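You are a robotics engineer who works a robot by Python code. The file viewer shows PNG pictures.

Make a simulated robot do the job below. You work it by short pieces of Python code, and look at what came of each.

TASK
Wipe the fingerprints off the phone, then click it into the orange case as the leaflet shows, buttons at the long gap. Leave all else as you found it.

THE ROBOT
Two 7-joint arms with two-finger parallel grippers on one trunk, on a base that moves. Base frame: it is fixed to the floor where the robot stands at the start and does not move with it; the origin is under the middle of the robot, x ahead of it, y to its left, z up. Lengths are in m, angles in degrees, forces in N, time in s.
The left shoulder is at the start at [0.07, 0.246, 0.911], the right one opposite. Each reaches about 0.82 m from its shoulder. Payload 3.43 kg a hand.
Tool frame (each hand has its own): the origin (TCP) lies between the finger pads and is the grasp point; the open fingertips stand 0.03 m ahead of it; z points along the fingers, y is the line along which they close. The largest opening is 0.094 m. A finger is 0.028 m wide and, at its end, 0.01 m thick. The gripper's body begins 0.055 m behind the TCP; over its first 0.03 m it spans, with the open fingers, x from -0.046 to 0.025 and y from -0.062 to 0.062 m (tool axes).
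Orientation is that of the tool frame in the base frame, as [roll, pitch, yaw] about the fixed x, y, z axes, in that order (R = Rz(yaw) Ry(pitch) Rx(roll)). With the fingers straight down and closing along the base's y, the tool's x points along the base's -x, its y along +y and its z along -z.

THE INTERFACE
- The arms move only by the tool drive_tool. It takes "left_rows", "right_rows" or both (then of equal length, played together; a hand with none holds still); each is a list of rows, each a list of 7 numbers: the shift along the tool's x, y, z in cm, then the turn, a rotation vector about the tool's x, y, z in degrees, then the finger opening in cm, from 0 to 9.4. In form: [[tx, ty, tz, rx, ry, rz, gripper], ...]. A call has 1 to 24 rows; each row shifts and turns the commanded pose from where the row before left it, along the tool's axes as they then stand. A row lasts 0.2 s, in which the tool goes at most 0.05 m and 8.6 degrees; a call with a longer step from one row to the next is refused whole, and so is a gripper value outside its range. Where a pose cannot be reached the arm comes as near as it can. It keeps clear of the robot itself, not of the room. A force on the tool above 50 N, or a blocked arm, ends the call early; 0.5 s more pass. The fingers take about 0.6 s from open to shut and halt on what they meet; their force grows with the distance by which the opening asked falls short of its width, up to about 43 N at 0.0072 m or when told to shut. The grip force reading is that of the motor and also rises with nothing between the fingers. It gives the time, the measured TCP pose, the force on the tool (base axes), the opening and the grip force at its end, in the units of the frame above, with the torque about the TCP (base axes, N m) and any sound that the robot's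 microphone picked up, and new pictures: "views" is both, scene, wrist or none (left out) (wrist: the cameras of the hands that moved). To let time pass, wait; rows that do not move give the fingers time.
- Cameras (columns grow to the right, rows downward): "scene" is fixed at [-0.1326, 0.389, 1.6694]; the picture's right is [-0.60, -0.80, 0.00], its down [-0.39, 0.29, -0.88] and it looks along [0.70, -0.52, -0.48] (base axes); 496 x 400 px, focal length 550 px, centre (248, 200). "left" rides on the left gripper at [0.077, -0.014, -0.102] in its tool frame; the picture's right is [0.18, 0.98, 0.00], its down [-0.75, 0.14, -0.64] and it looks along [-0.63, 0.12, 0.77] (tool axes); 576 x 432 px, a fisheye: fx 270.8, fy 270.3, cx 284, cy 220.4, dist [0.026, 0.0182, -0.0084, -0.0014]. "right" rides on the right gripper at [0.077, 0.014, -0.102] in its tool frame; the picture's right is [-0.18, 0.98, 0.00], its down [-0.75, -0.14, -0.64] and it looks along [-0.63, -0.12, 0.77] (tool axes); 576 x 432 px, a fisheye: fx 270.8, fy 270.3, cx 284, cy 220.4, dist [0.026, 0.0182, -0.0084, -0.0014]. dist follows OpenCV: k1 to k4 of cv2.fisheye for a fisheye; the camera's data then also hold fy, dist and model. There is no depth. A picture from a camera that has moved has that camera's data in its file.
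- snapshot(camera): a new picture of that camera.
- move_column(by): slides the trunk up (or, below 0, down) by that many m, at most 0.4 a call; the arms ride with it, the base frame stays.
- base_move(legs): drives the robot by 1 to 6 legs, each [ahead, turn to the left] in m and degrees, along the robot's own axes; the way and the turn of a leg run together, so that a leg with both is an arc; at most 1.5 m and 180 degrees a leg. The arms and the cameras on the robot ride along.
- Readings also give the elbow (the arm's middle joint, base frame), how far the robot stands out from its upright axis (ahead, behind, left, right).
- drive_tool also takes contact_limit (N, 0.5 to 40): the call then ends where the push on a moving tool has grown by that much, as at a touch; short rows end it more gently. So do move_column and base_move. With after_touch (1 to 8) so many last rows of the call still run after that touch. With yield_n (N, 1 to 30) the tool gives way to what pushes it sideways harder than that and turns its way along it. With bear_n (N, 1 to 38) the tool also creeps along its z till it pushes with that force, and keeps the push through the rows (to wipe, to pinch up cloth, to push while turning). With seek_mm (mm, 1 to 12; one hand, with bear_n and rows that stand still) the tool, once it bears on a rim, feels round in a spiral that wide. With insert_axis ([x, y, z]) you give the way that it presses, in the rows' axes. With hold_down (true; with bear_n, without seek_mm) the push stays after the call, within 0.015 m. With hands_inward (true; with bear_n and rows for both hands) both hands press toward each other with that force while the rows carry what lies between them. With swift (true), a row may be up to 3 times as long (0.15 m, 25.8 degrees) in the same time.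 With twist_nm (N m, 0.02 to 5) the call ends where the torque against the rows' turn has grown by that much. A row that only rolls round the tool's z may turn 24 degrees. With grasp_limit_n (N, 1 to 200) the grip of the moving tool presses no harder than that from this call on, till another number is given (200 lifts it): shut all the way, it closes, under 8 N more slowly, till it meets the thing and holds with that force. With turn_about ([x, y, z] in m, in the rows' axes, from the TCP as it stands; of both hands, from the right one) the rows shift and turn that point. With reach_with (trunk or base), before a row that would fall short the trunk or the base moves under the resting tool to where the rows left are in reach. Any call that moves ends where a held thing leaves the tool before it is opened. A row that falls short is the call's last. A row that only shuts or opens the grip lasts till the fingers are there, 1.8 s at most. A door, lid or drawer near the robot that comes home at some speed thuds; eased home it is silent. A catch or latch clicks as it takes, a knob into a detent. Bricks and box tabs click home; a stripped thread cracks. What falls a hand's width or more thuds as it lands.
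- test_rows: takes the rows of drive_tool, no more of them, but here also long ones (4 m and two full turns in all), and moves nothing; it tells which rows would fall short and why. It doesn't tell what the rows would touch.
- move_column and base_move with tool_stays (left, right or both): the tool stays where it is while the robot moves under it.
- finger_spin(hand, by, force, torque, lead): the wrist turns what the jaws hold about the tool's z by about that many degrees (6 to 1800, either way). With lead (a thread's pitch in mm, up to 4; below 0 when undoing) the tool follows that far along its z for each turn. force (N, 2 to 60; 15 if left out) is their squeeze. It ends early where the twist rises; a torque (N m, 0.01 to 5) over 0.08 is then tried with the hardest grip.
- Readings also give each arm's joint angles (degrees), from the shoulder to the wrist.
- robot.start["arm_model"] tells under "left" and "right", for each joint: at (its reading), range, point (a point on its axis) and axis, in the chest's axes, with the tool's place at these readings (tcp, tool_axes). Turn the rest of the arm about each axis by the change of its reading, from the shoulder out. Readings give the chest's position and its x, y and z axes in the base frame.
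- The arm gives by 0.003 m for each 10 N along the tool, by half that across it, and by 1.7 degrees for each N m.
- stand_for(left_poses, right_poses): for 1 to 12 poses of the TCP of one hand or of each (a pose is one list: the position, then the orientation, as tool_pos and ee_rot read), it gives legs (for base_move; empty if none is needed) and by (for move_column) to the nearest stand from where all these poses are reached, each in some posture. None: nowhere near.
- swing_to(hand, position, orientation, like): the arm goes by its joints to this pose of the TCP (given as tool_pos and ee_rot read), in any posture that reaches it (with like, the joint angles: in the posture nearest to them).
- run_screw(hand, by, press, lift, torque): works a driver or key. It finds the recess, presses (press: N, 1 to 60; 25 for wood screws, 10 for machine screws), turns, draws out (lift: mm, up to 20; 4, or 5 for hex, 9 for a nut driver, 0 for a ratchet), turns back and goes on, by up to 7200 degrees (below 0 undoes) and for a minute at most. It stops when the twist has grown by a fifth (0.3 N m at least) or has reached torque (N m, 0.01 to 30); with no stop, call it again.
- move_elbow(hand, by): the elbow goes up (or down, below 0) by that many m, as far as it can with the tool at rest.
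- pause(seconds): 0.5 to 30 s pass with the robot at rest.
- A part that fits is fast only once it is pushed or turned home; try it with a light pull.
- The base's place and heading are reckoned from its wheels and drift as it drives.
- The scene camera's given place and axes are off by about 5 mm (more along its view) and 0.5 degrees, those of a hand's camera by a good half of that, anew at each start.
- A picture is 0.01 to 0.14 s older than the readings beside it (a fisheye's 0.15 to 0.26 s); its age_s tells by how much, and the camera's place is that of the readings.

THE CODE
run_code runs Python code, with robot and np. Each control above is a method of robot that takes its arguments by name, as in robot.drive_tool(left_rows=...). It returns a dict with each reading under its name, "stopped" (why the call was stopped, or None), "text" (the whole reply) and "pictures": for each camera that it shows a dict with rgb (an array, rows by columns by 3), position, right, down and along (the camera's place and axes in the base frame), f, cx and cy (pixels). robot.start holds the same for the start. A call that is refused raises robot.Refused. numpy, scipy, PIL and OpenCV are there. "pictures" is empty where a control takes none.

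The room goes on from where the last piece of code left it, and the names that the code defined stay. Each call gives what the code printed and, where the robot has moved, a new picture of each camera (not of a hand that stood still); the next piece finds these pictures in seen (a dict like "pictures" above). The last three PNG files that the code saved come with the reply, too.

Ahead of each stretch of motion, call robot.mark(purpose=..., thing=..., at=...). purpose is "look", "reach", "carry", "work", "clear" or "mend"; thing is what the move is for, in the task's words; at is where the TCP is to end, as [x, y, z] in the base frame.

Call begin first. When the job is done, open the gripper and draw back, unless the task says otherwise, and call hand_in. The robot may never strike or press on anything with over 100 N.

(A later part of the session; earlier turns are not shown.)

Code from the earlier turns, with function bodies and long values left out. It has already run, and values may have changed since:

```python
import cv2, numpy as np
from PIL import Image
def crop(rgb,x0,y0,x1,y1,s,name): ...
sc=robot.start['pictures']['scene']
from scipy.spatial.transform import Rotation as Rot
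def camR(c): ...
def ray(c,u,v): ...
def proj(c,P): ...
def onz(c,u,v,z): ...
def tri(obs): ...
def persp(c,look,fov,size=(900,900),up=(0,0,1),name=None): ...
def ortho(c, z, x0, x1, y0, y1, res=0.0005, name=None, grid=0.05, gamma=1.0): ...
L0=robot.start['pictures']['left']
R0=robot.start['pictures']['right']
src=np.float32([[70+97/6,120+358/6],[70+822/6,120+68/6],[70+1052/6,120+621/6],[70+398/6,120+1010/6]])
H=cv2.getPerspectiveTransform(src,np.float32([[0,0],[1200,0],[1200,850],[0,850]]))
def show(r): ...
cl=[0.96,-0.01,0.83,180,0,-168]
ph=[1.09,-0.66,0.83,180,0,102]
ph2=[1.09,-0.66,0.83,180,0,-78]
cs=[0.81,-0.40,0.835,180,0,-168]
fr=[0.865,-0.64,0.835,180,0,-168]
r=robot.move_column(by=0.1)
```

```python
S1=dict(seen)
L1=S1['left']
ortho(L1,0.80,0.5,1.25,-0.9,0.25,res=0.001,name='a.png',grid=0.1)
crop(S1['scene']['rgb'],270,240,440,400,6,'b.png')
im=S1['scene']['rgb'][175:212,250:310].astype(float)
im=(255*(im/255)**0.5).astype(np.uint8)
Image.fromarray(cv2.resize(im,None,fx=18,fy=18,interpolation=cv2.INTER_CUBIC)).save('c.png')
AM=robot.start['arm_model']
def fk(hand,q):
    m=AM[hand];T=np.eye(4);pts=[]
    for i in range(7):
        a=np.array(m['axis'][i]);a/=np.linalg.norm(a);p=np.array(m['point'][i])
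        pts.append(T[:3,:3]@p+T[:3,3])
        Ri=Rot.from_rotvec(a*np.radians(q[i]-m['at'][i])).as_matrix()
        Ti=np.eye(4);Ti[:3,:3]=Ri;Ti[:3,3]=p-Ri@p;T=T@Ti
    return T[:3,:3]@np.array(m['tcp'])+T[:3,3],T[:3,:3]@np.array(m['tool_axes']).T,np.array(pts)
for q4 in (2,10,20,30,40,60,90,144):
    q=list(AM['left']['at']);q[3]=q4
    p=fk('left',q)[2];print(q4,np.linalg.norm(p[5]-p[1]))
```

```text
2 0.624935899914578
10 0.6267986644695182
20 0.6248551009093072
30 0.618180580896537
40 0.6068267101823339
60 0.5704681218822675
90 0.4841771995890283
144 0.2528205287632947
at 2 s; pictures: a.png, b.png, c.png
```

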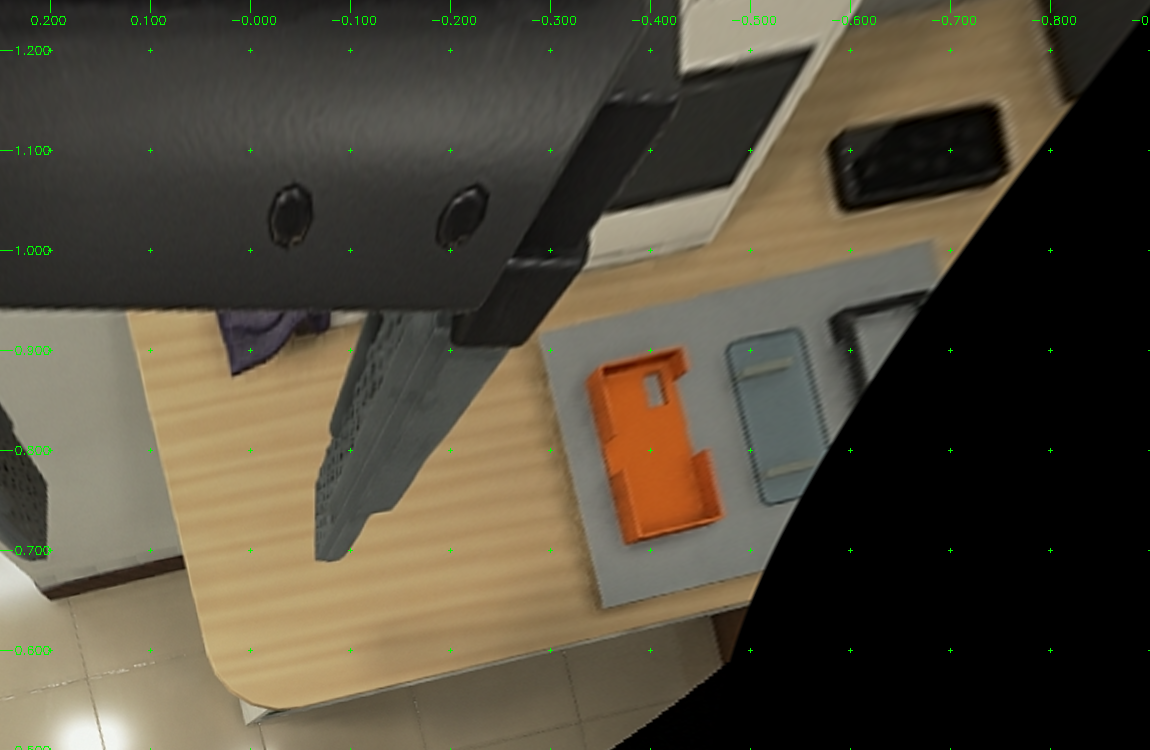

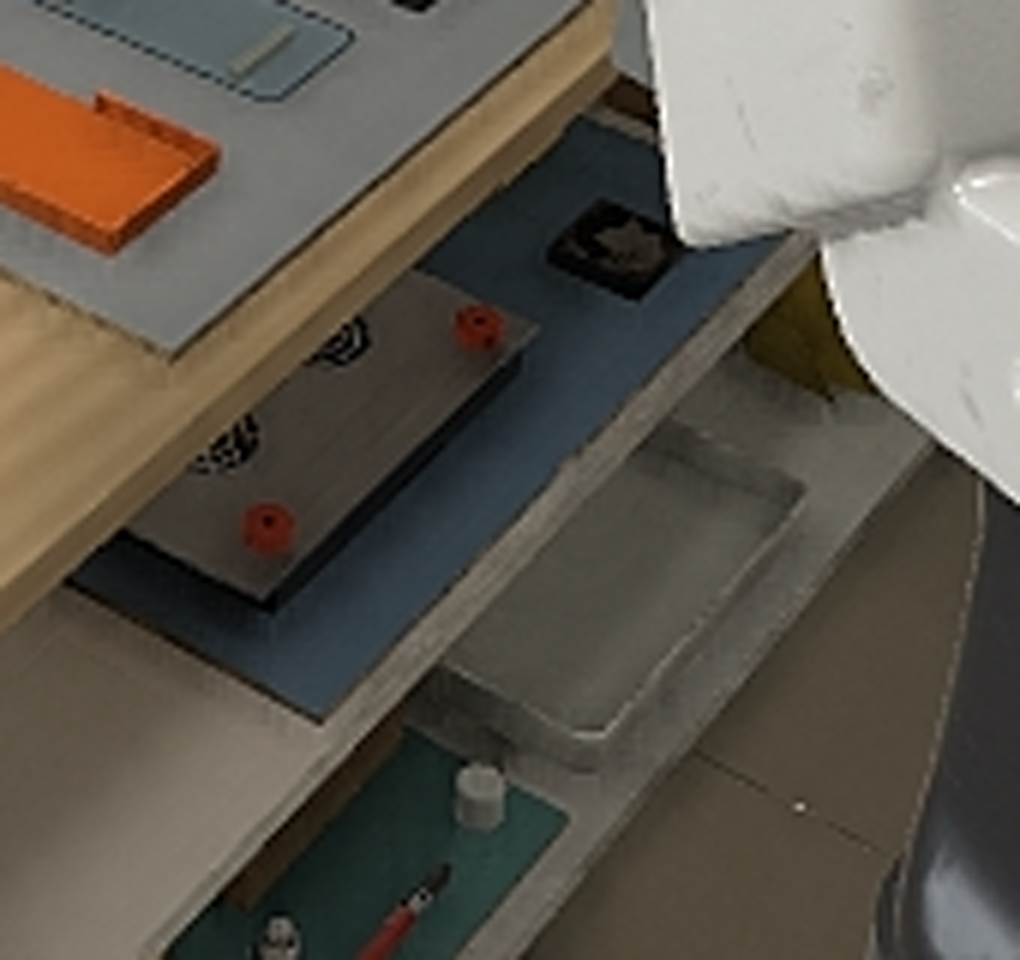

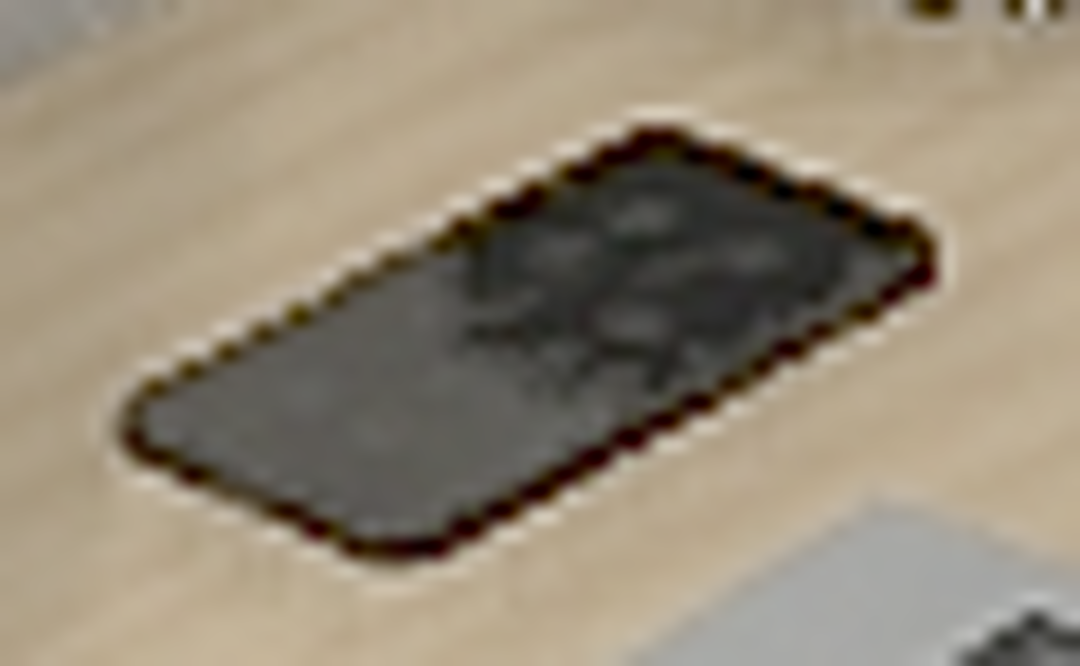

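```python
robot.mark(purpose="reach",thing="cloth",at=[0.96,-0.01,0.85])
r=robot.base_move(legs=[[0,-59]]); show(r)
```

```text
time_s: 5.0
left_tool_pos: [0.3395, -0.4785, 1.0704]
left_ee_rot: [-180.0, 0.1, 121.2]
left_force: [-0.5, -0.5, -1.0]
left_ft_torque: [0.03, 0.02, 0.01]
left_width: 0.0941
left_grip_force: 0.1
left_joint angles: [135.9, -10.2, 27.8, 39.9, 27.8, -118.6, 65.8]
left_elbow: [0.3002, -0.1519, 1.1969]
right_tool_pos: [-0.0872, -0.4728, 1.1578]
right_ee_rot: [-180.0, 0.0, 121.1]
right_force: [0.6, -0.5, 0.1]
right_ft_torque: [-0.01, 0.0, -0.04]
right_width: 0.094
right_grip_force: 0.0
right_joint angles: [169.6, 58.0, 52.1, 99.3, 23.4, -160.1, 108.8]
right_elbow: [-0.3527, -0.3468, 1.1766]
trunk travel left (down, up): [-0.591, 0.249]
robot x, y, heading: [-0.0047, -0.0022, -58.9]
stands out: [0.643, 0.272, 0.31, 0.556]
chest position: [0.0002, -0.0, 1.0116]
chest axes: [[0.516, -0.8566, -0.0002], [0.8566, 0.516, -0.0002], [0.0003, 0.0, 1.0]]
at 5 s; pictures: scene, right, left
```

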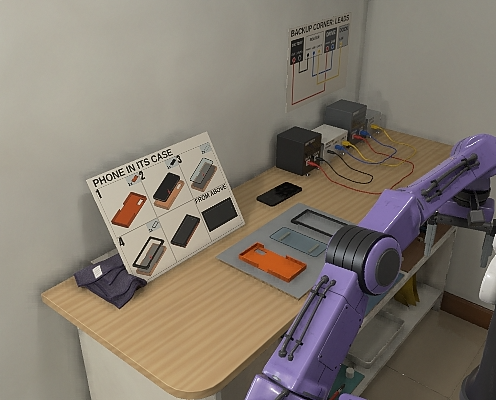

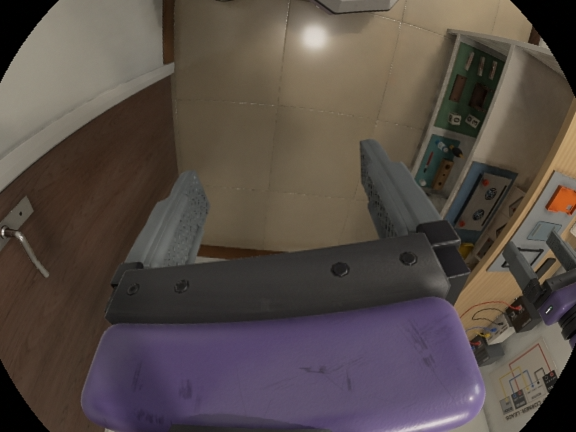

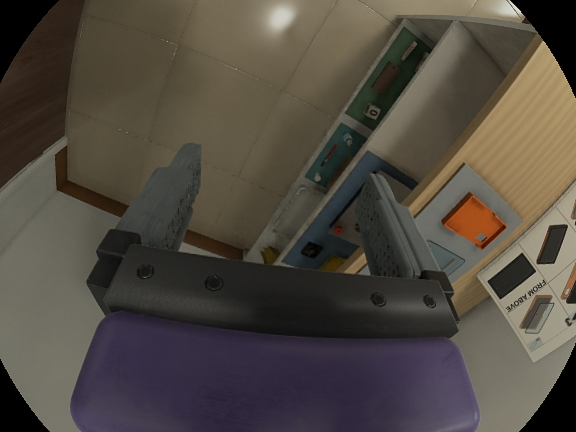

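```python
S2=dict(seen)
crop(S2['scene']['rgb'],60,120,260,320,6,'a.png')
def bright(c,g=0.6):
    d=dict(c);d['rgb']=(255*(c['rgb']/255.)**g).astype(np.uint8);return d
persp(bright(S2['right']),[0.75,-0.75,0.4],75,(1300,1000),name='b.png');
persp(bright(S2['left']),[0.75,-0.85,0.4],80,(1300,1000),name='c.png');
```

```text
at 5 s; pictures: a.png, b.png, c.png
```

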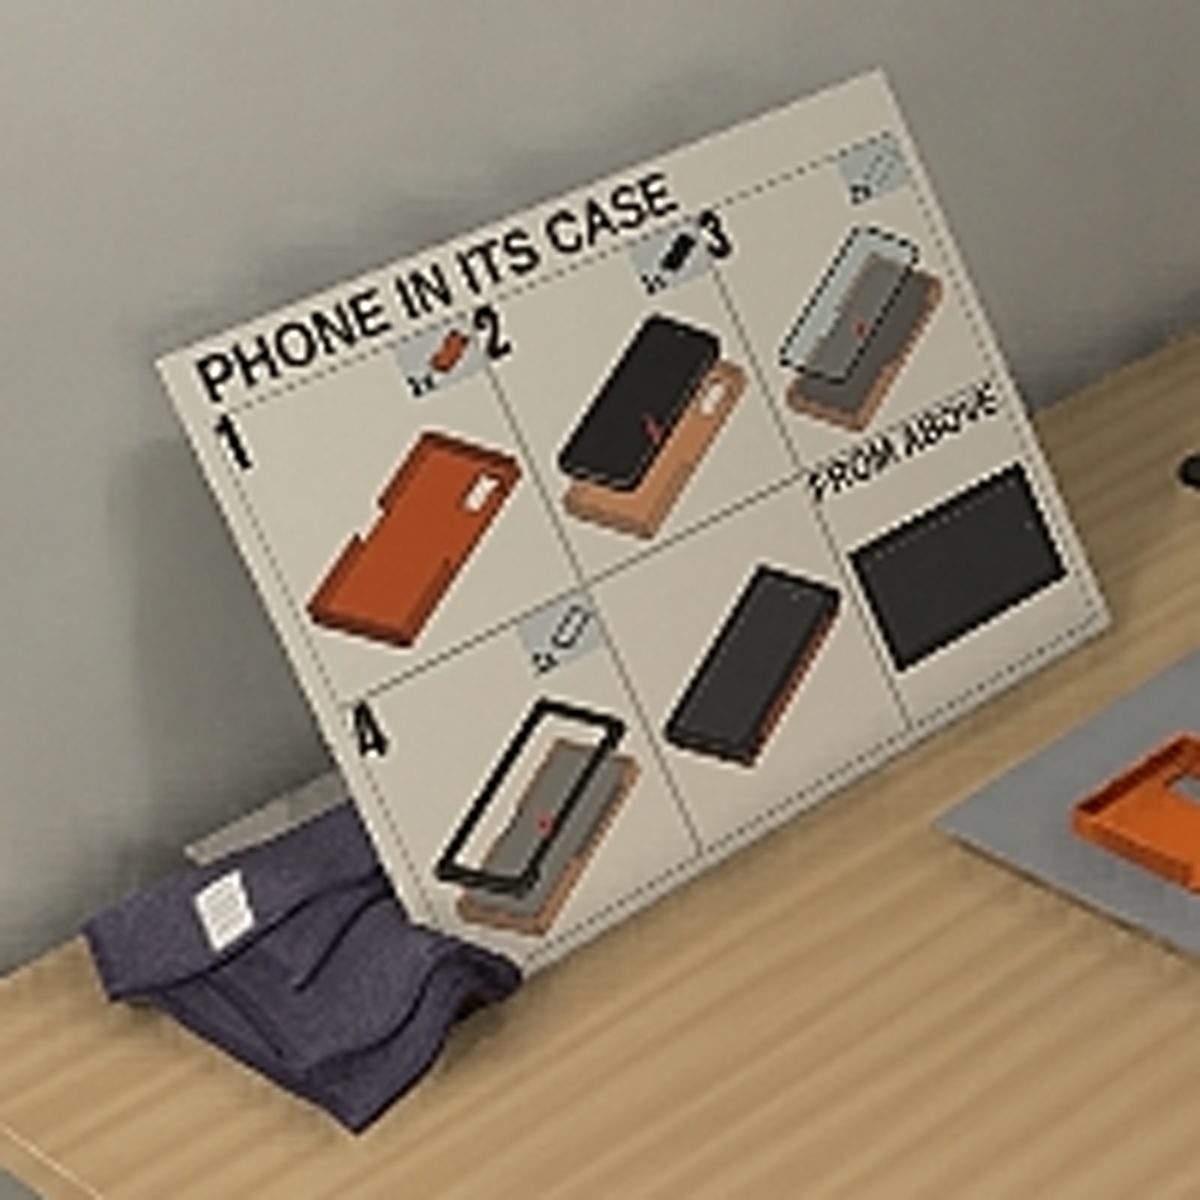

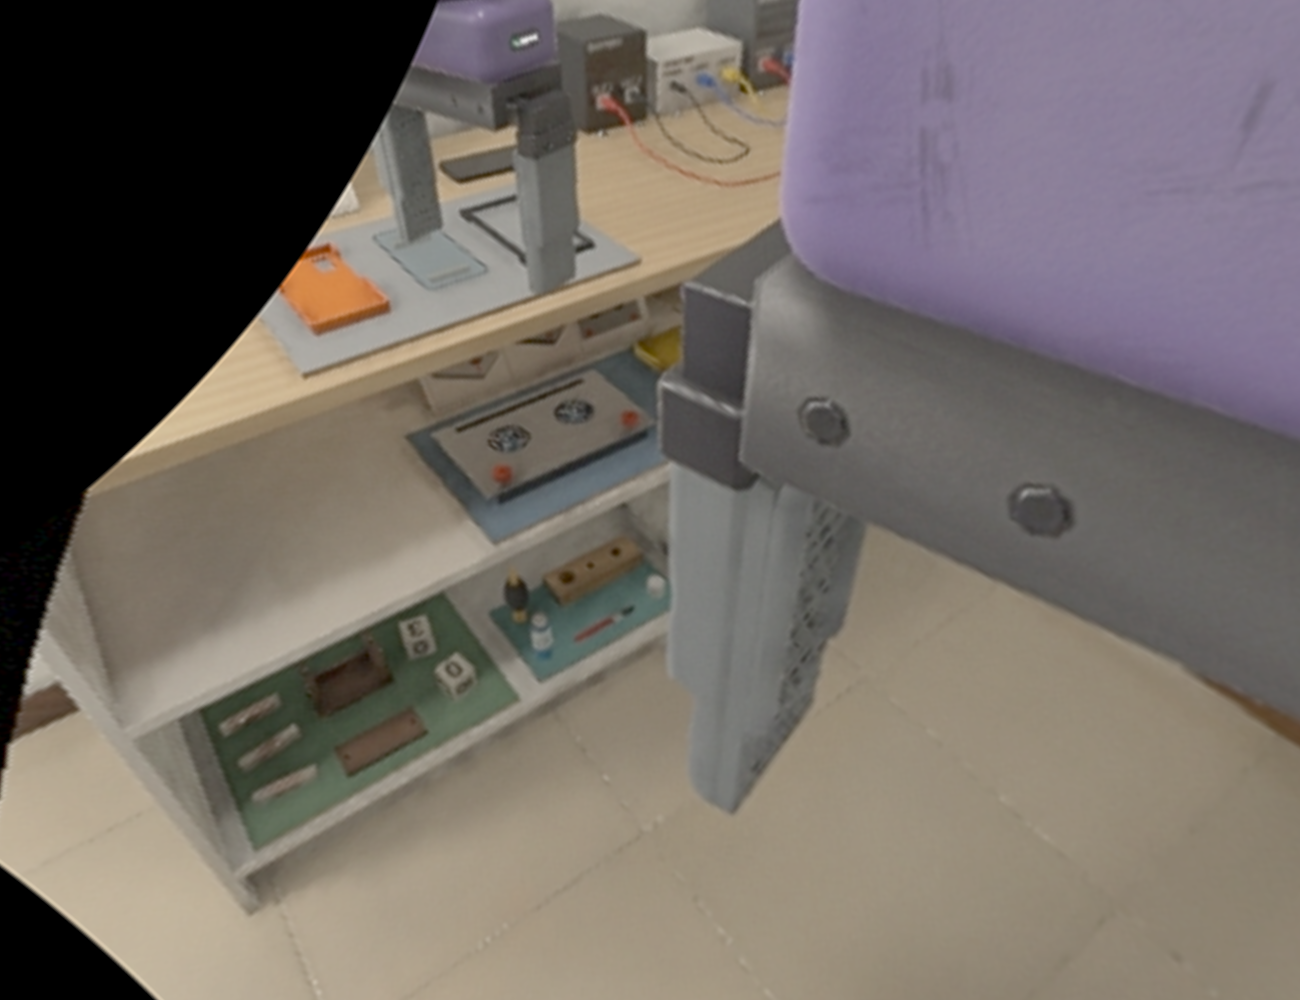

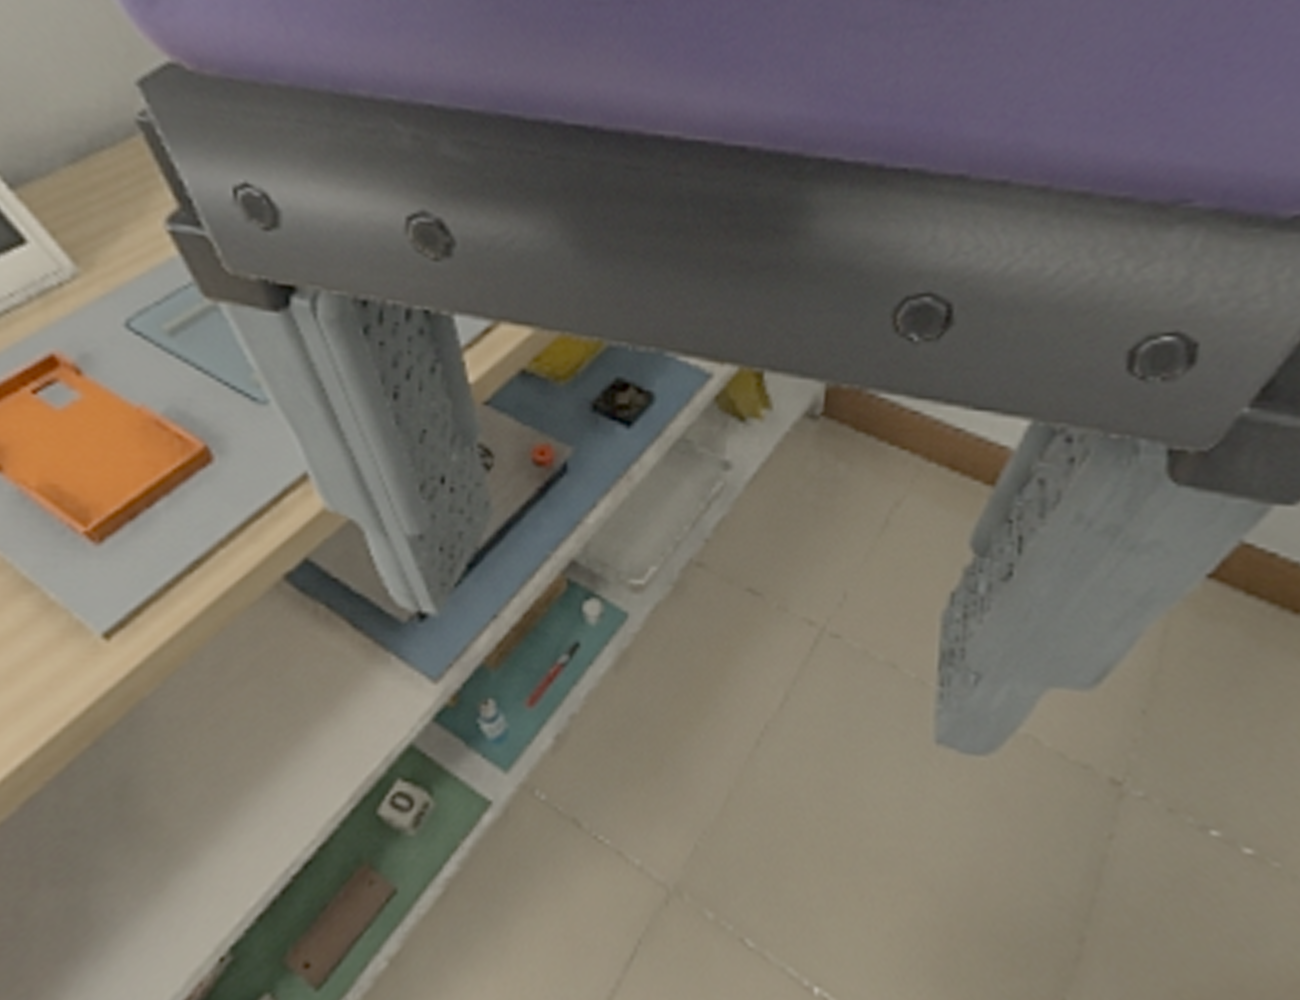

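```python
ims=[]
for c in (S2['right'],S2['scene'],S1['scene'],sc,S1['right'],R0):
    ortho(c,0.80,0.6,1.5,-1.65,-0.55,res=0.002,name='t.png',grid=0.2)
    ims.append(np.array(Image.open('t.png')))
Image.fromarray(np.vstack([np.hstack(ims[:3]),np.hstack(ims[3:])])).save('a.png')
ortho(S2['scene'],0.80,0.75,1.2,-0.3,0.2,res=0.0005,name='b.png',grid=0.05);
persp(bright(S1['left']),[1.0,1.5,0.5],90,(1200,1000),name='c.png');
```

```text
at 5 s; pictures: a.png, b.png, c.png
```

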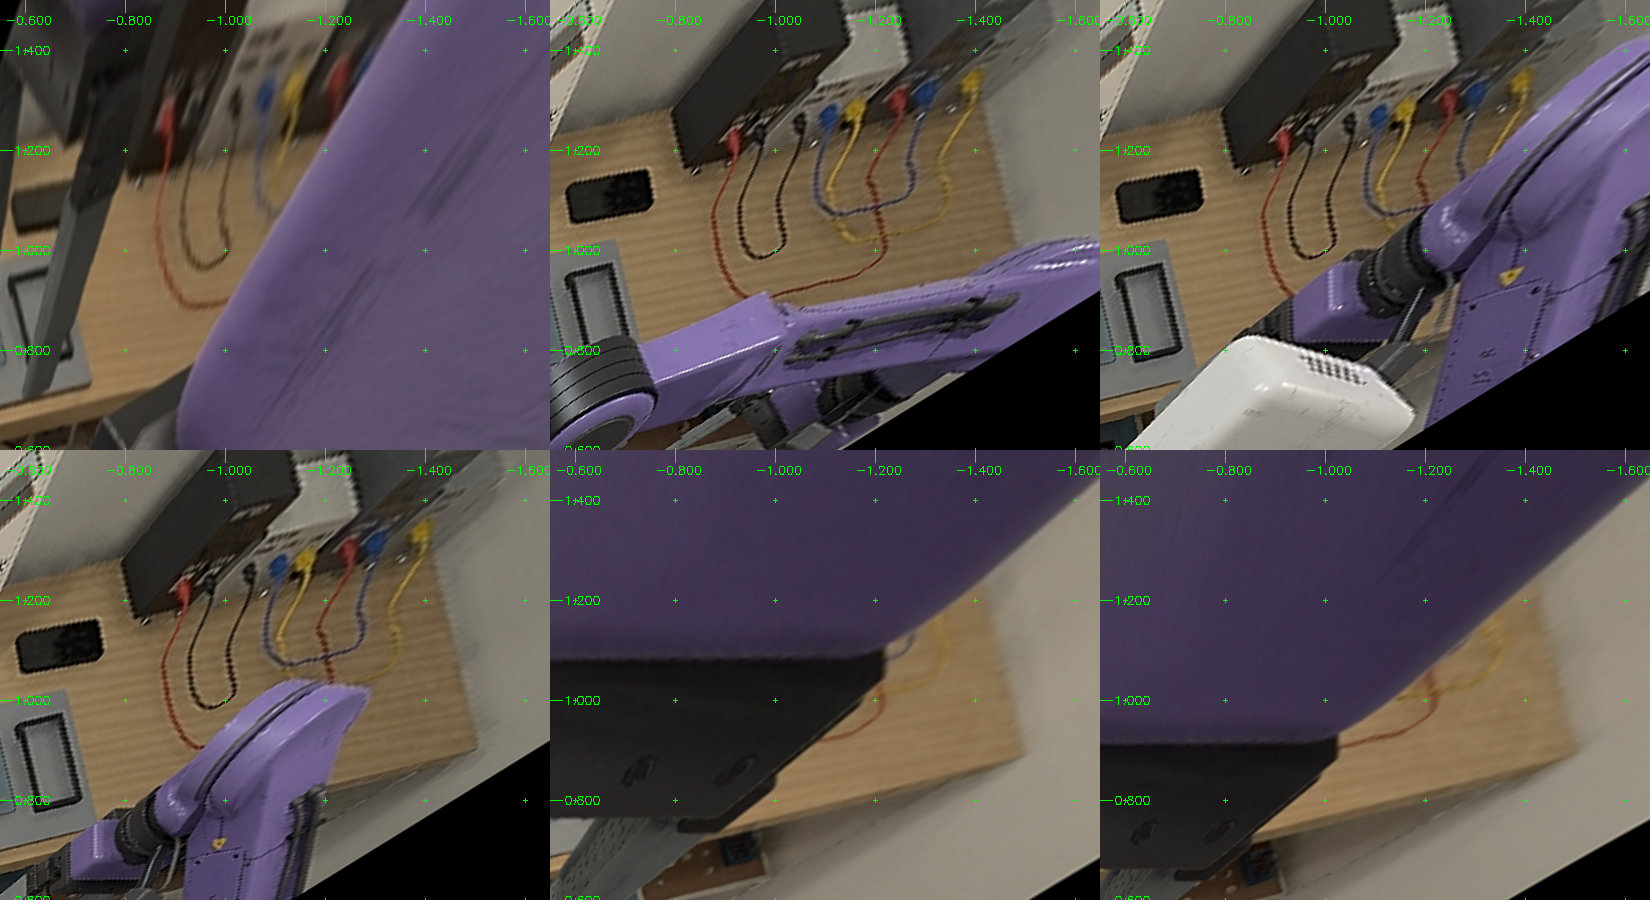

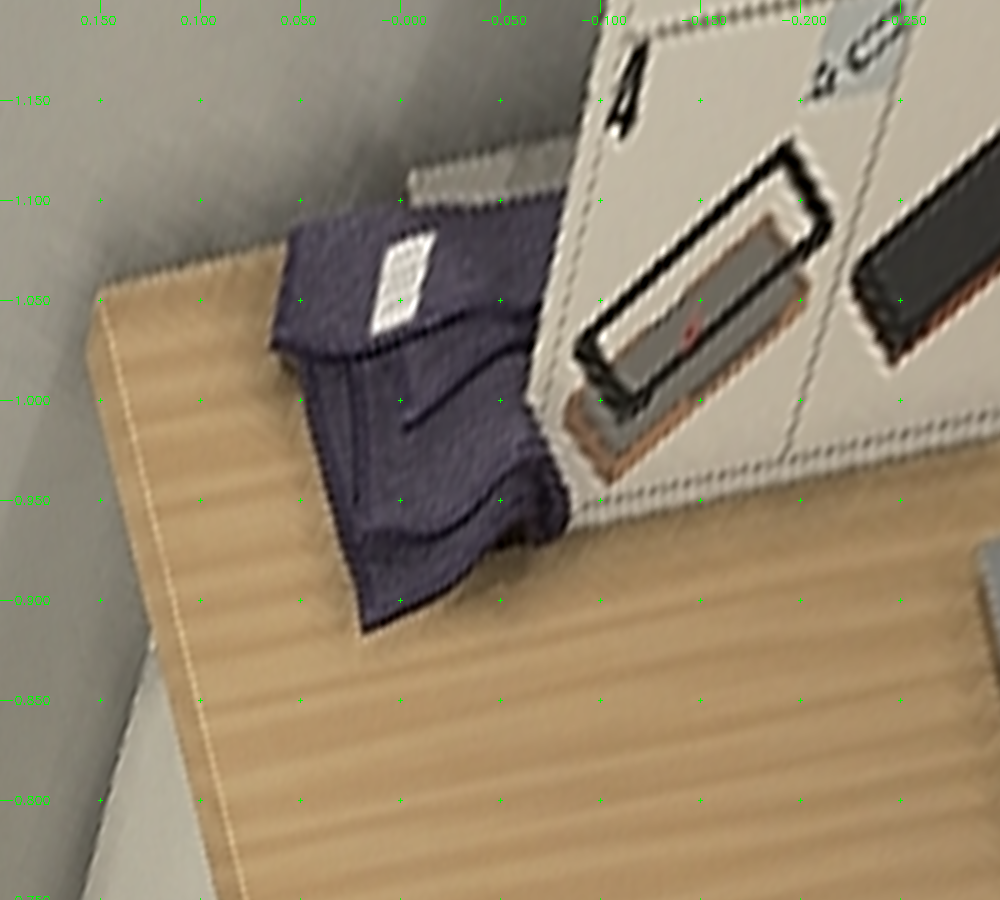

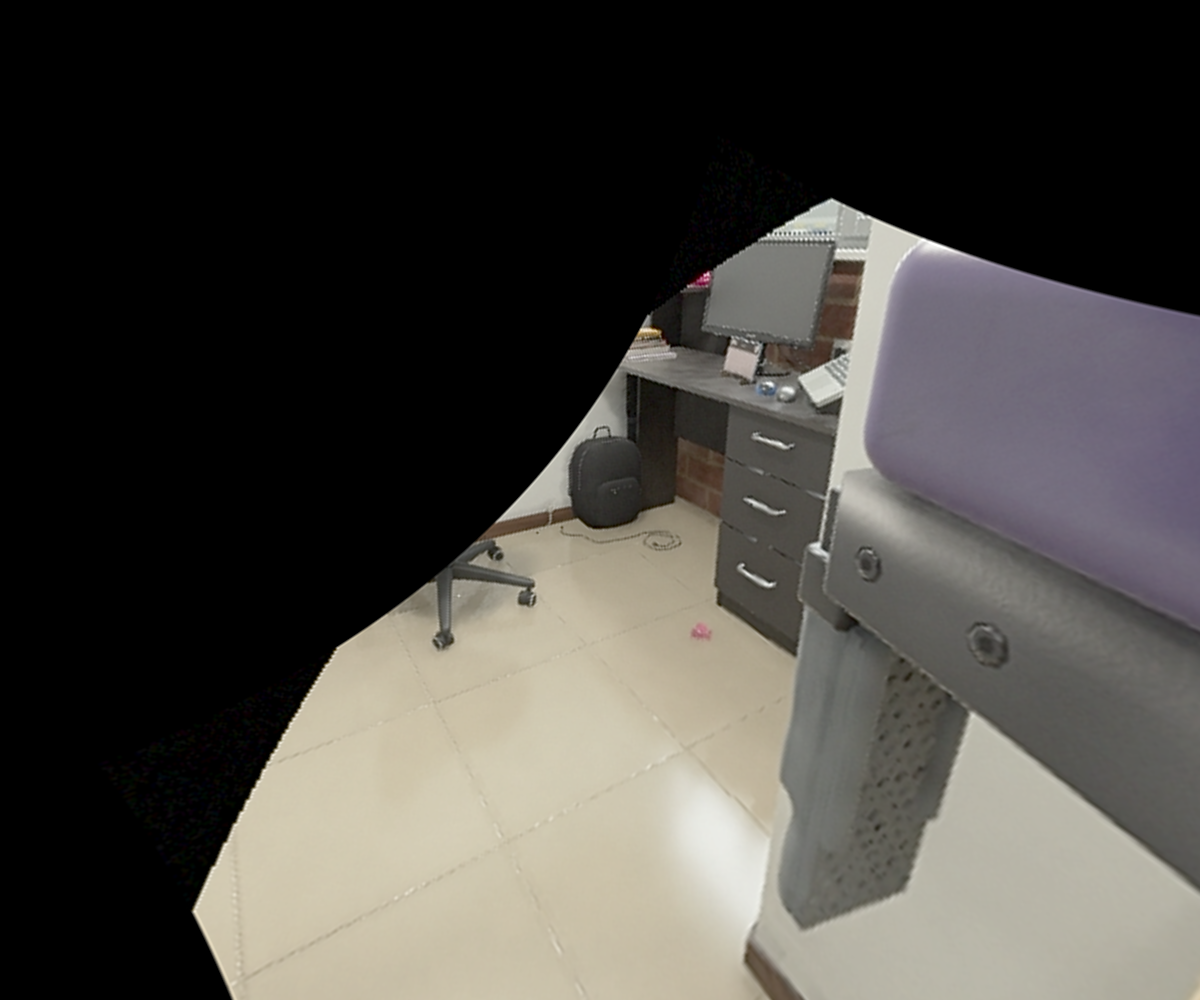

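```python
robot.mark(purpose="reach",thing="cloth",at=[0.95,-0.02,0.85])
r=robot.base_move(legs=[[0.53,0],[0.155,12]]); show(r)
```

```text
time_s: 9.5
left_tool_pos: [0.7994, -0.9889, 1.0692]
left_ee_rot: [-180.0, -0.1, 132.8]
left_force: [-0.2, -0.7, 0.1]
left_ft_torque: [0.01, 0.06, 0.0]
left_width: 0.0941
left_grip_force: 0.0
left_joint angles: [135.8, -10.3, 27.8, 39.6, 27.9, -118.9, 65.9]
left_elbow: [0.6975, -0.6738, 1.1956]
right_tool_pos: [0.3811, -1.067, 1.1574]
right_ee_rot: [-180.0, -0.1, 132.6]
right_force: [0.6, -0.3, 0.5]
right_ft_torque: [0.03, 0.03, 0.01]
right_width: 0.094
right_grip_force: 0.0
right_joint angles: [169.6, 58.0, 52.2, 99.4, 23.2, -160.0, 108.7]
right_elbow: [0.0975, -1.0006, 1.1746]
trunk travel left (down, up): [-0.591, 0.249]
robot x, y, heading: [0.3694, -0.5848, -47.3]
stands out: [0.645, 0.272, 0.31, 0.556]
chest position: [0.3691, -0.5881, 1.0104]
chest axes: [[0.6778, -0.7353, -0.0016], [0.7353, 0.6778, -0.0001], [0.0011, -0.0011, 1.0]]
at 10 s; pictures: scene, right, left
```

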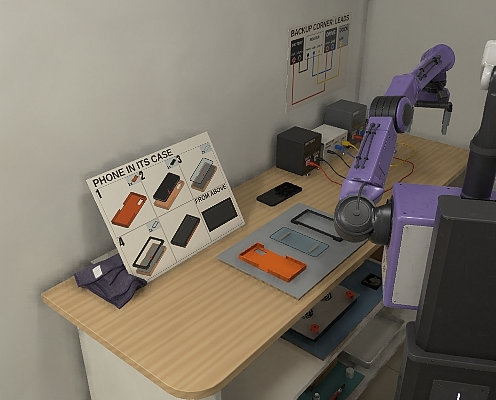

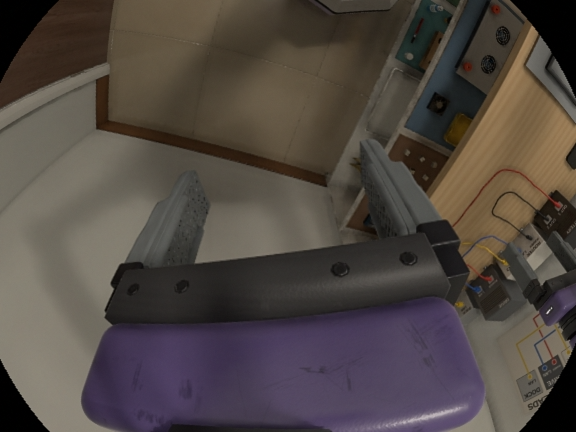

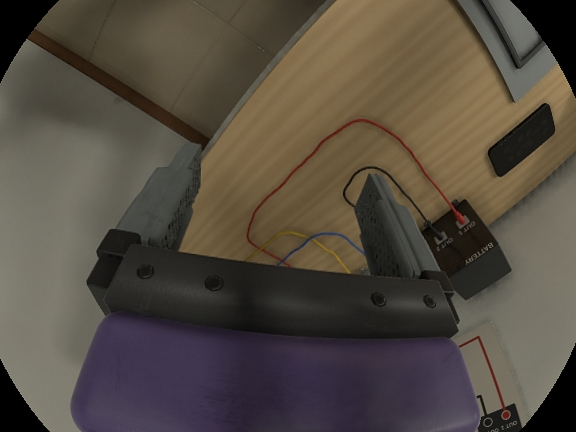

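```python
from scipy.spatial.transform import Slerp
S3=dict(seen)
ST=dict(r)
def upd(r):
    for k,v in r.items():
        if k not in('pictures',): ST[k]=v
    return r
def RM(e): return Rot.from_euler('xyz',e,degrees=True).as_matrix()
def down(yaw,tilt=0,side=0):
    # yaw: direction in which the tool's -x points; tilt>0: fingers lean that way
    return Rot.from_euler('z',yaw,degrees=True).as_matrix()@Rot.from_euler('y',-tilt,degrees=True).as_matrix()@Rot.from_euler('x',side,degrees=True).as_matrix()@np.diag([-1.,1,-1])
def pose(h): return np.array(ST[h+'_tool_pos']),RM(ST[h+'_ee_rot'])
GR={'left':9.4,'right':9.4}
def mkrows(h,wps,step=0.04,ang=7.5,start=None,ease=False):
    p,R=start if start is not None else pose(h); g=GR[h]; rows=[]
    for w in wps:
        p1=np.array(w[0],float) if w[0] is not None else p; R1=w[1] if len(w)>1 and w[1] is not None else R
        g1=w[2] if len(w)>2 and w[2] is not None else g
        st=w[3] if len(w)>3 else step
        rv=Rot.from_matrix(R.T@R1).as_rotvec()
        n=max(1,int(np.ceil(np.linalg.norm(p1-p)/st-1e-6)),int(np.ceil(np.degrees(np.linalg.norm(rv))/ang-1e-6)))
        Rc=R
        for i in range(n):
            d=Rc.T@(p1-p)/n*100
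            rows.append([*map(float,d),*map(float,np.degrees(rv)/n),float(g+(g1-g)*(i+1)/n)])
            Rc=Rc@Rot.from_rotvec(rv/n).as_matrix()
        p,R,g=p1,R1,g1
    return rows
def brief(r,h):
    other='right' if h=='left' else 'left'
    print('\n'.join(l for l in r['text'].split('\n') if not l.startswith((other+'_','chest','stands','trunk','robot x')))); 
    print('stopped:',r['stopped'])
def drive(h,rows,**kw):
    r=upd(robot.drive_tool(**{h+'_rows':rows},**kw)); GR[h]=rows[-1][6]; brief(r,h); return r
def go(h,wps,step=0.04,ang=7.5,**kw):
    return drive(h,mkrows(h,wps,step,ang),**kw)
def test(h,wps,step=0.04,ang=7.5):
    rows=mkrows(h,wps,step,ang)
    while len(rows)>24:
        step*=1.3;ang*=1.3;rows=mkrows(h,wps,step,ang)
    print(len(rows),robot.test_rows(**{h+'_rows':rows})['text'])
test('left',[([0.94,-0.84,1.01],down(-25)),([1.03,-0.66,0.95],down(0)),([0.93,-0.42,0.95],down(12)),([0.88,-0.2,0.95],down(12)),([0.92,-0.02,0.95],down(12)),([0.95,-0.02,0.84],down(12))])
```

```text
21 every row is in reach
at 10 s; pictures: scene
```

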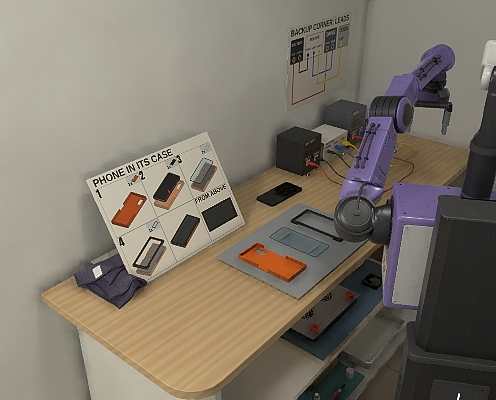

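```python
robot.mark(purpose="reach",thing="cloth",at=[0.95,-0.02,0.85])
r=go('left',[([0.95,-0.85,1.0],down(-22)),([1.03,-0.675,0.915],down(6))],step=0.045)
```

```text
time_s: 12.1
left_tool_pos: [1.0323, -0.6743, 0.918]
left_ee_rot: [179.8, 0.1, -174.1]
left_force: [-0.5, -0.3, 0.6]
left_ft_torque: [-0.02, 0.0, 0.0]
left_width: 0.0941
left_grip_force: 0.0
left_joint angles: [154.0, 21.4, -10.6, 88.5, 4.3, -73.0, 61.8]
left_elbow: [0.7741, -0.501, 1.2412]
left joints allow a turn about the tool's z of: [280.0, -140.0]
stopped: None
at 12 s; pictures: scene, left
```

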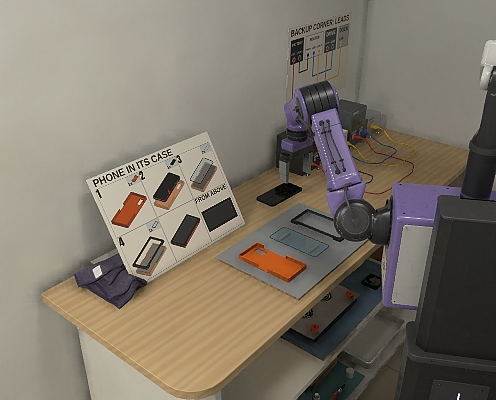

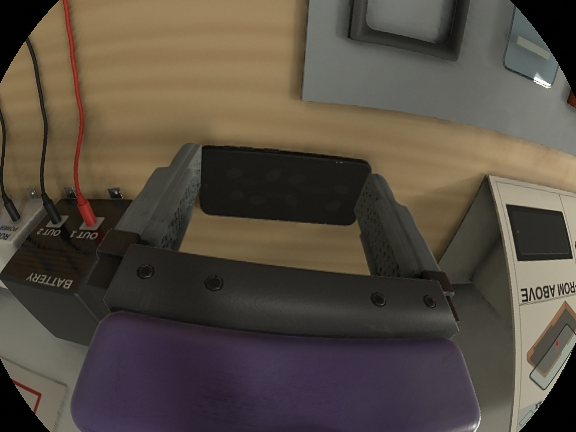

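```python
def snap(cam,n=4):
    cs=[robot.snapshot(camera=cam)['pictures'][cam] for i in range(n)]
    c=dict(cs[-1]);c['rgbf']=np.mean([x['rgb'].astype(np.float32) for x in cs],0);c['rgb']=np.round(c['rgbf']).astype(np.uint8);return c
def gain(c,k=3,o=0):
    d=dict(c);d['rgb']=np.clip((c.get('rgbf',c['rgb'].astype(np.float32))-o)*k,0,255).astype(np.uint8);return d
L4=snap('left',6)
ortho(gain(L4,4,5),0.808,1.02,1.15,-0.77,-0.55,res=0.0002,name='a.png',grid=0.02);
crop(gain(L4,3)['rgb'],185,125,390,245,6,'b.png')
ortho(gain(S3['left'],3,5),0.808,1.02,1.15,-0.77,-0.55,res=0.0002,name='c.png',grid=0.02);
```

```text
at 12 s; pictures: a.png, b.png, c.png
```

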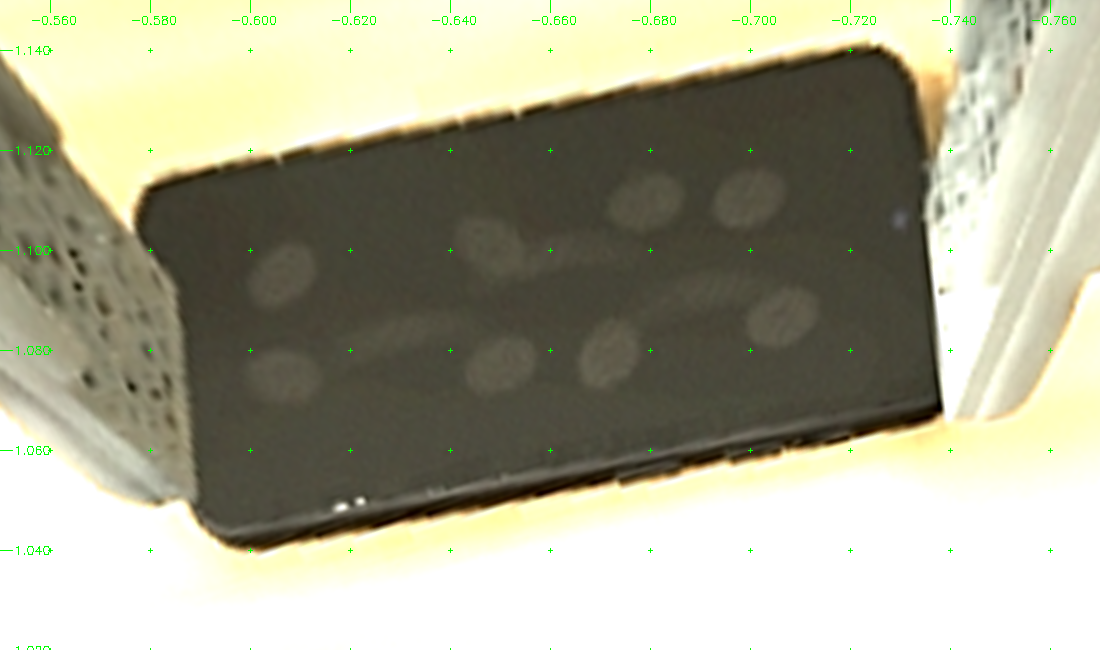

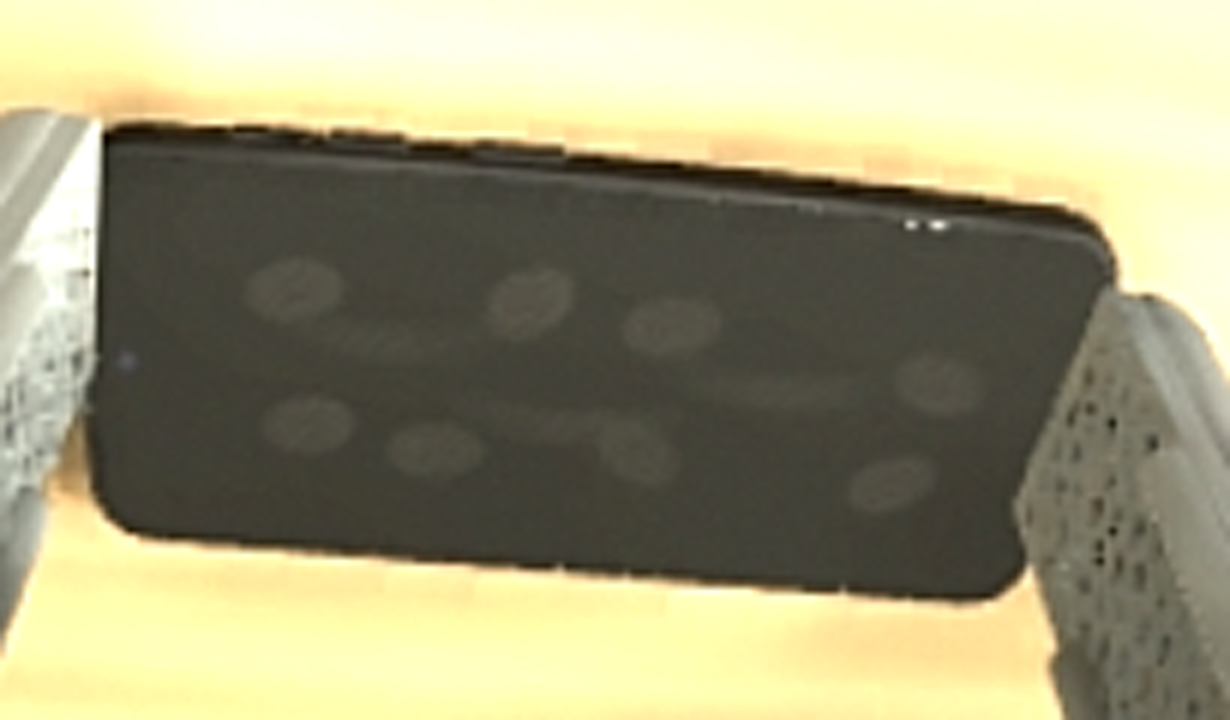

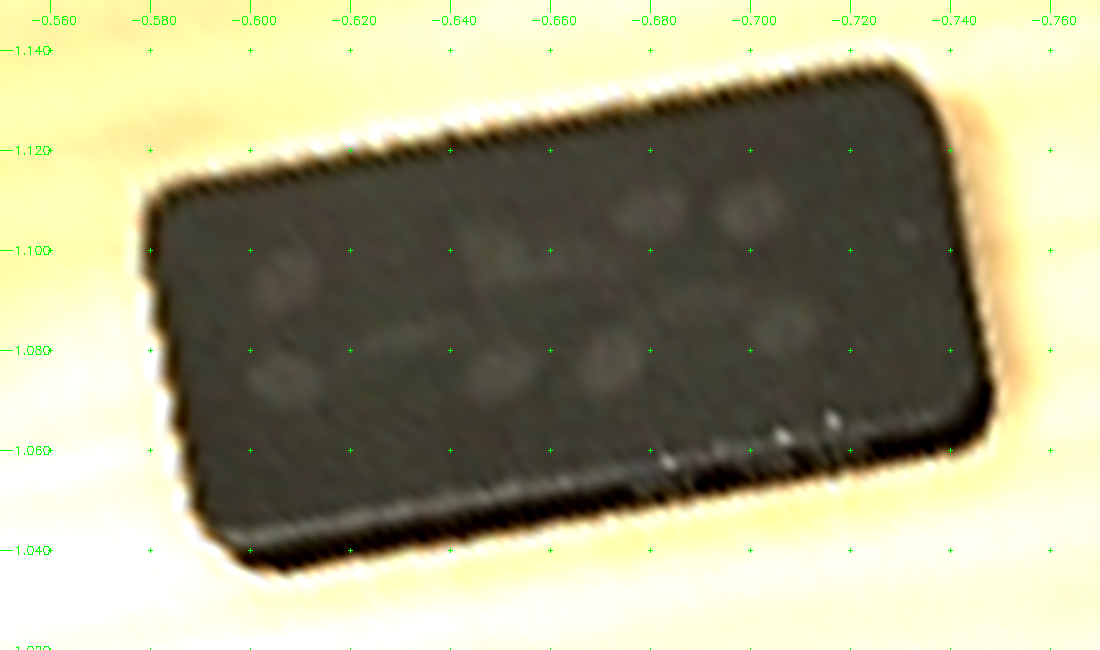

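```python
robot.mark(purpose="reach",thing="cloth",at=[0.95,-0.02,0.85])
r=go('left',[([0.90,-0.40,0.935],down(12))],step=0.045)
L5=snap('left',4)
r=go('left',[([0.875,-0.2,0.94],down(12)),([0.89,-0.03,0.94],down(12))],step=0.045)
L6=snap('left',4)
Image.fromarray(cv2.resize(L5['rgb'],None,fx=2,fy=2,interpolation=cv2.INTER_CUBIC)).save('a.png')
Image.fromarray(cv2.resize(bright(L6)['rgb'],None,fx=2.5,fy=2.5,interpolation=cv2.INTER_CUBIC)).save('b.png')
```

```text
time_s: 14.1
left_tool_pos: [0.8993, -0.3986, 0.9309]
left_ee_rot: [-179.6, -0.3, -168.1]
left_force: [-0.2, 0.2, -0.4]
left_ft_torque: [-0.02, 0.0, -0.03]
left_width: 0.0941
left_grip_force: 0.0
left_joint angles: [168.5, -6.5, -66.4, 128.1, 34.1, -64.0, 0.8]
left_elbow: [0.6421, -0.5269, 1.2949]
left joints allow a turn about the tool's z of: [170.0, -190.0]
stopped: None
time_s: 16.4
left_tool_pos: [0.8872, -0.031, 0.9463]
left_ee_rot: [-179.9, 0.2, -168.1]
left_force: [0.4, -0.6, -1.0]
left_ft_torque: [0.04, -0.02, 0.01]
left_width: 0.0941
left_grip_force: 0.1
left_joint angles: [156.1, 48.3, -119.8, 71.9, 73.5, -95.2, -39.5]
left_elbow: [0.8077, -0.3522, 1.1764]
left joints allow a turn about the tool's z of: [130.0, -210.0]
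stopped: None
at 16 s; pictures: scene, left, a.png, b.png
```

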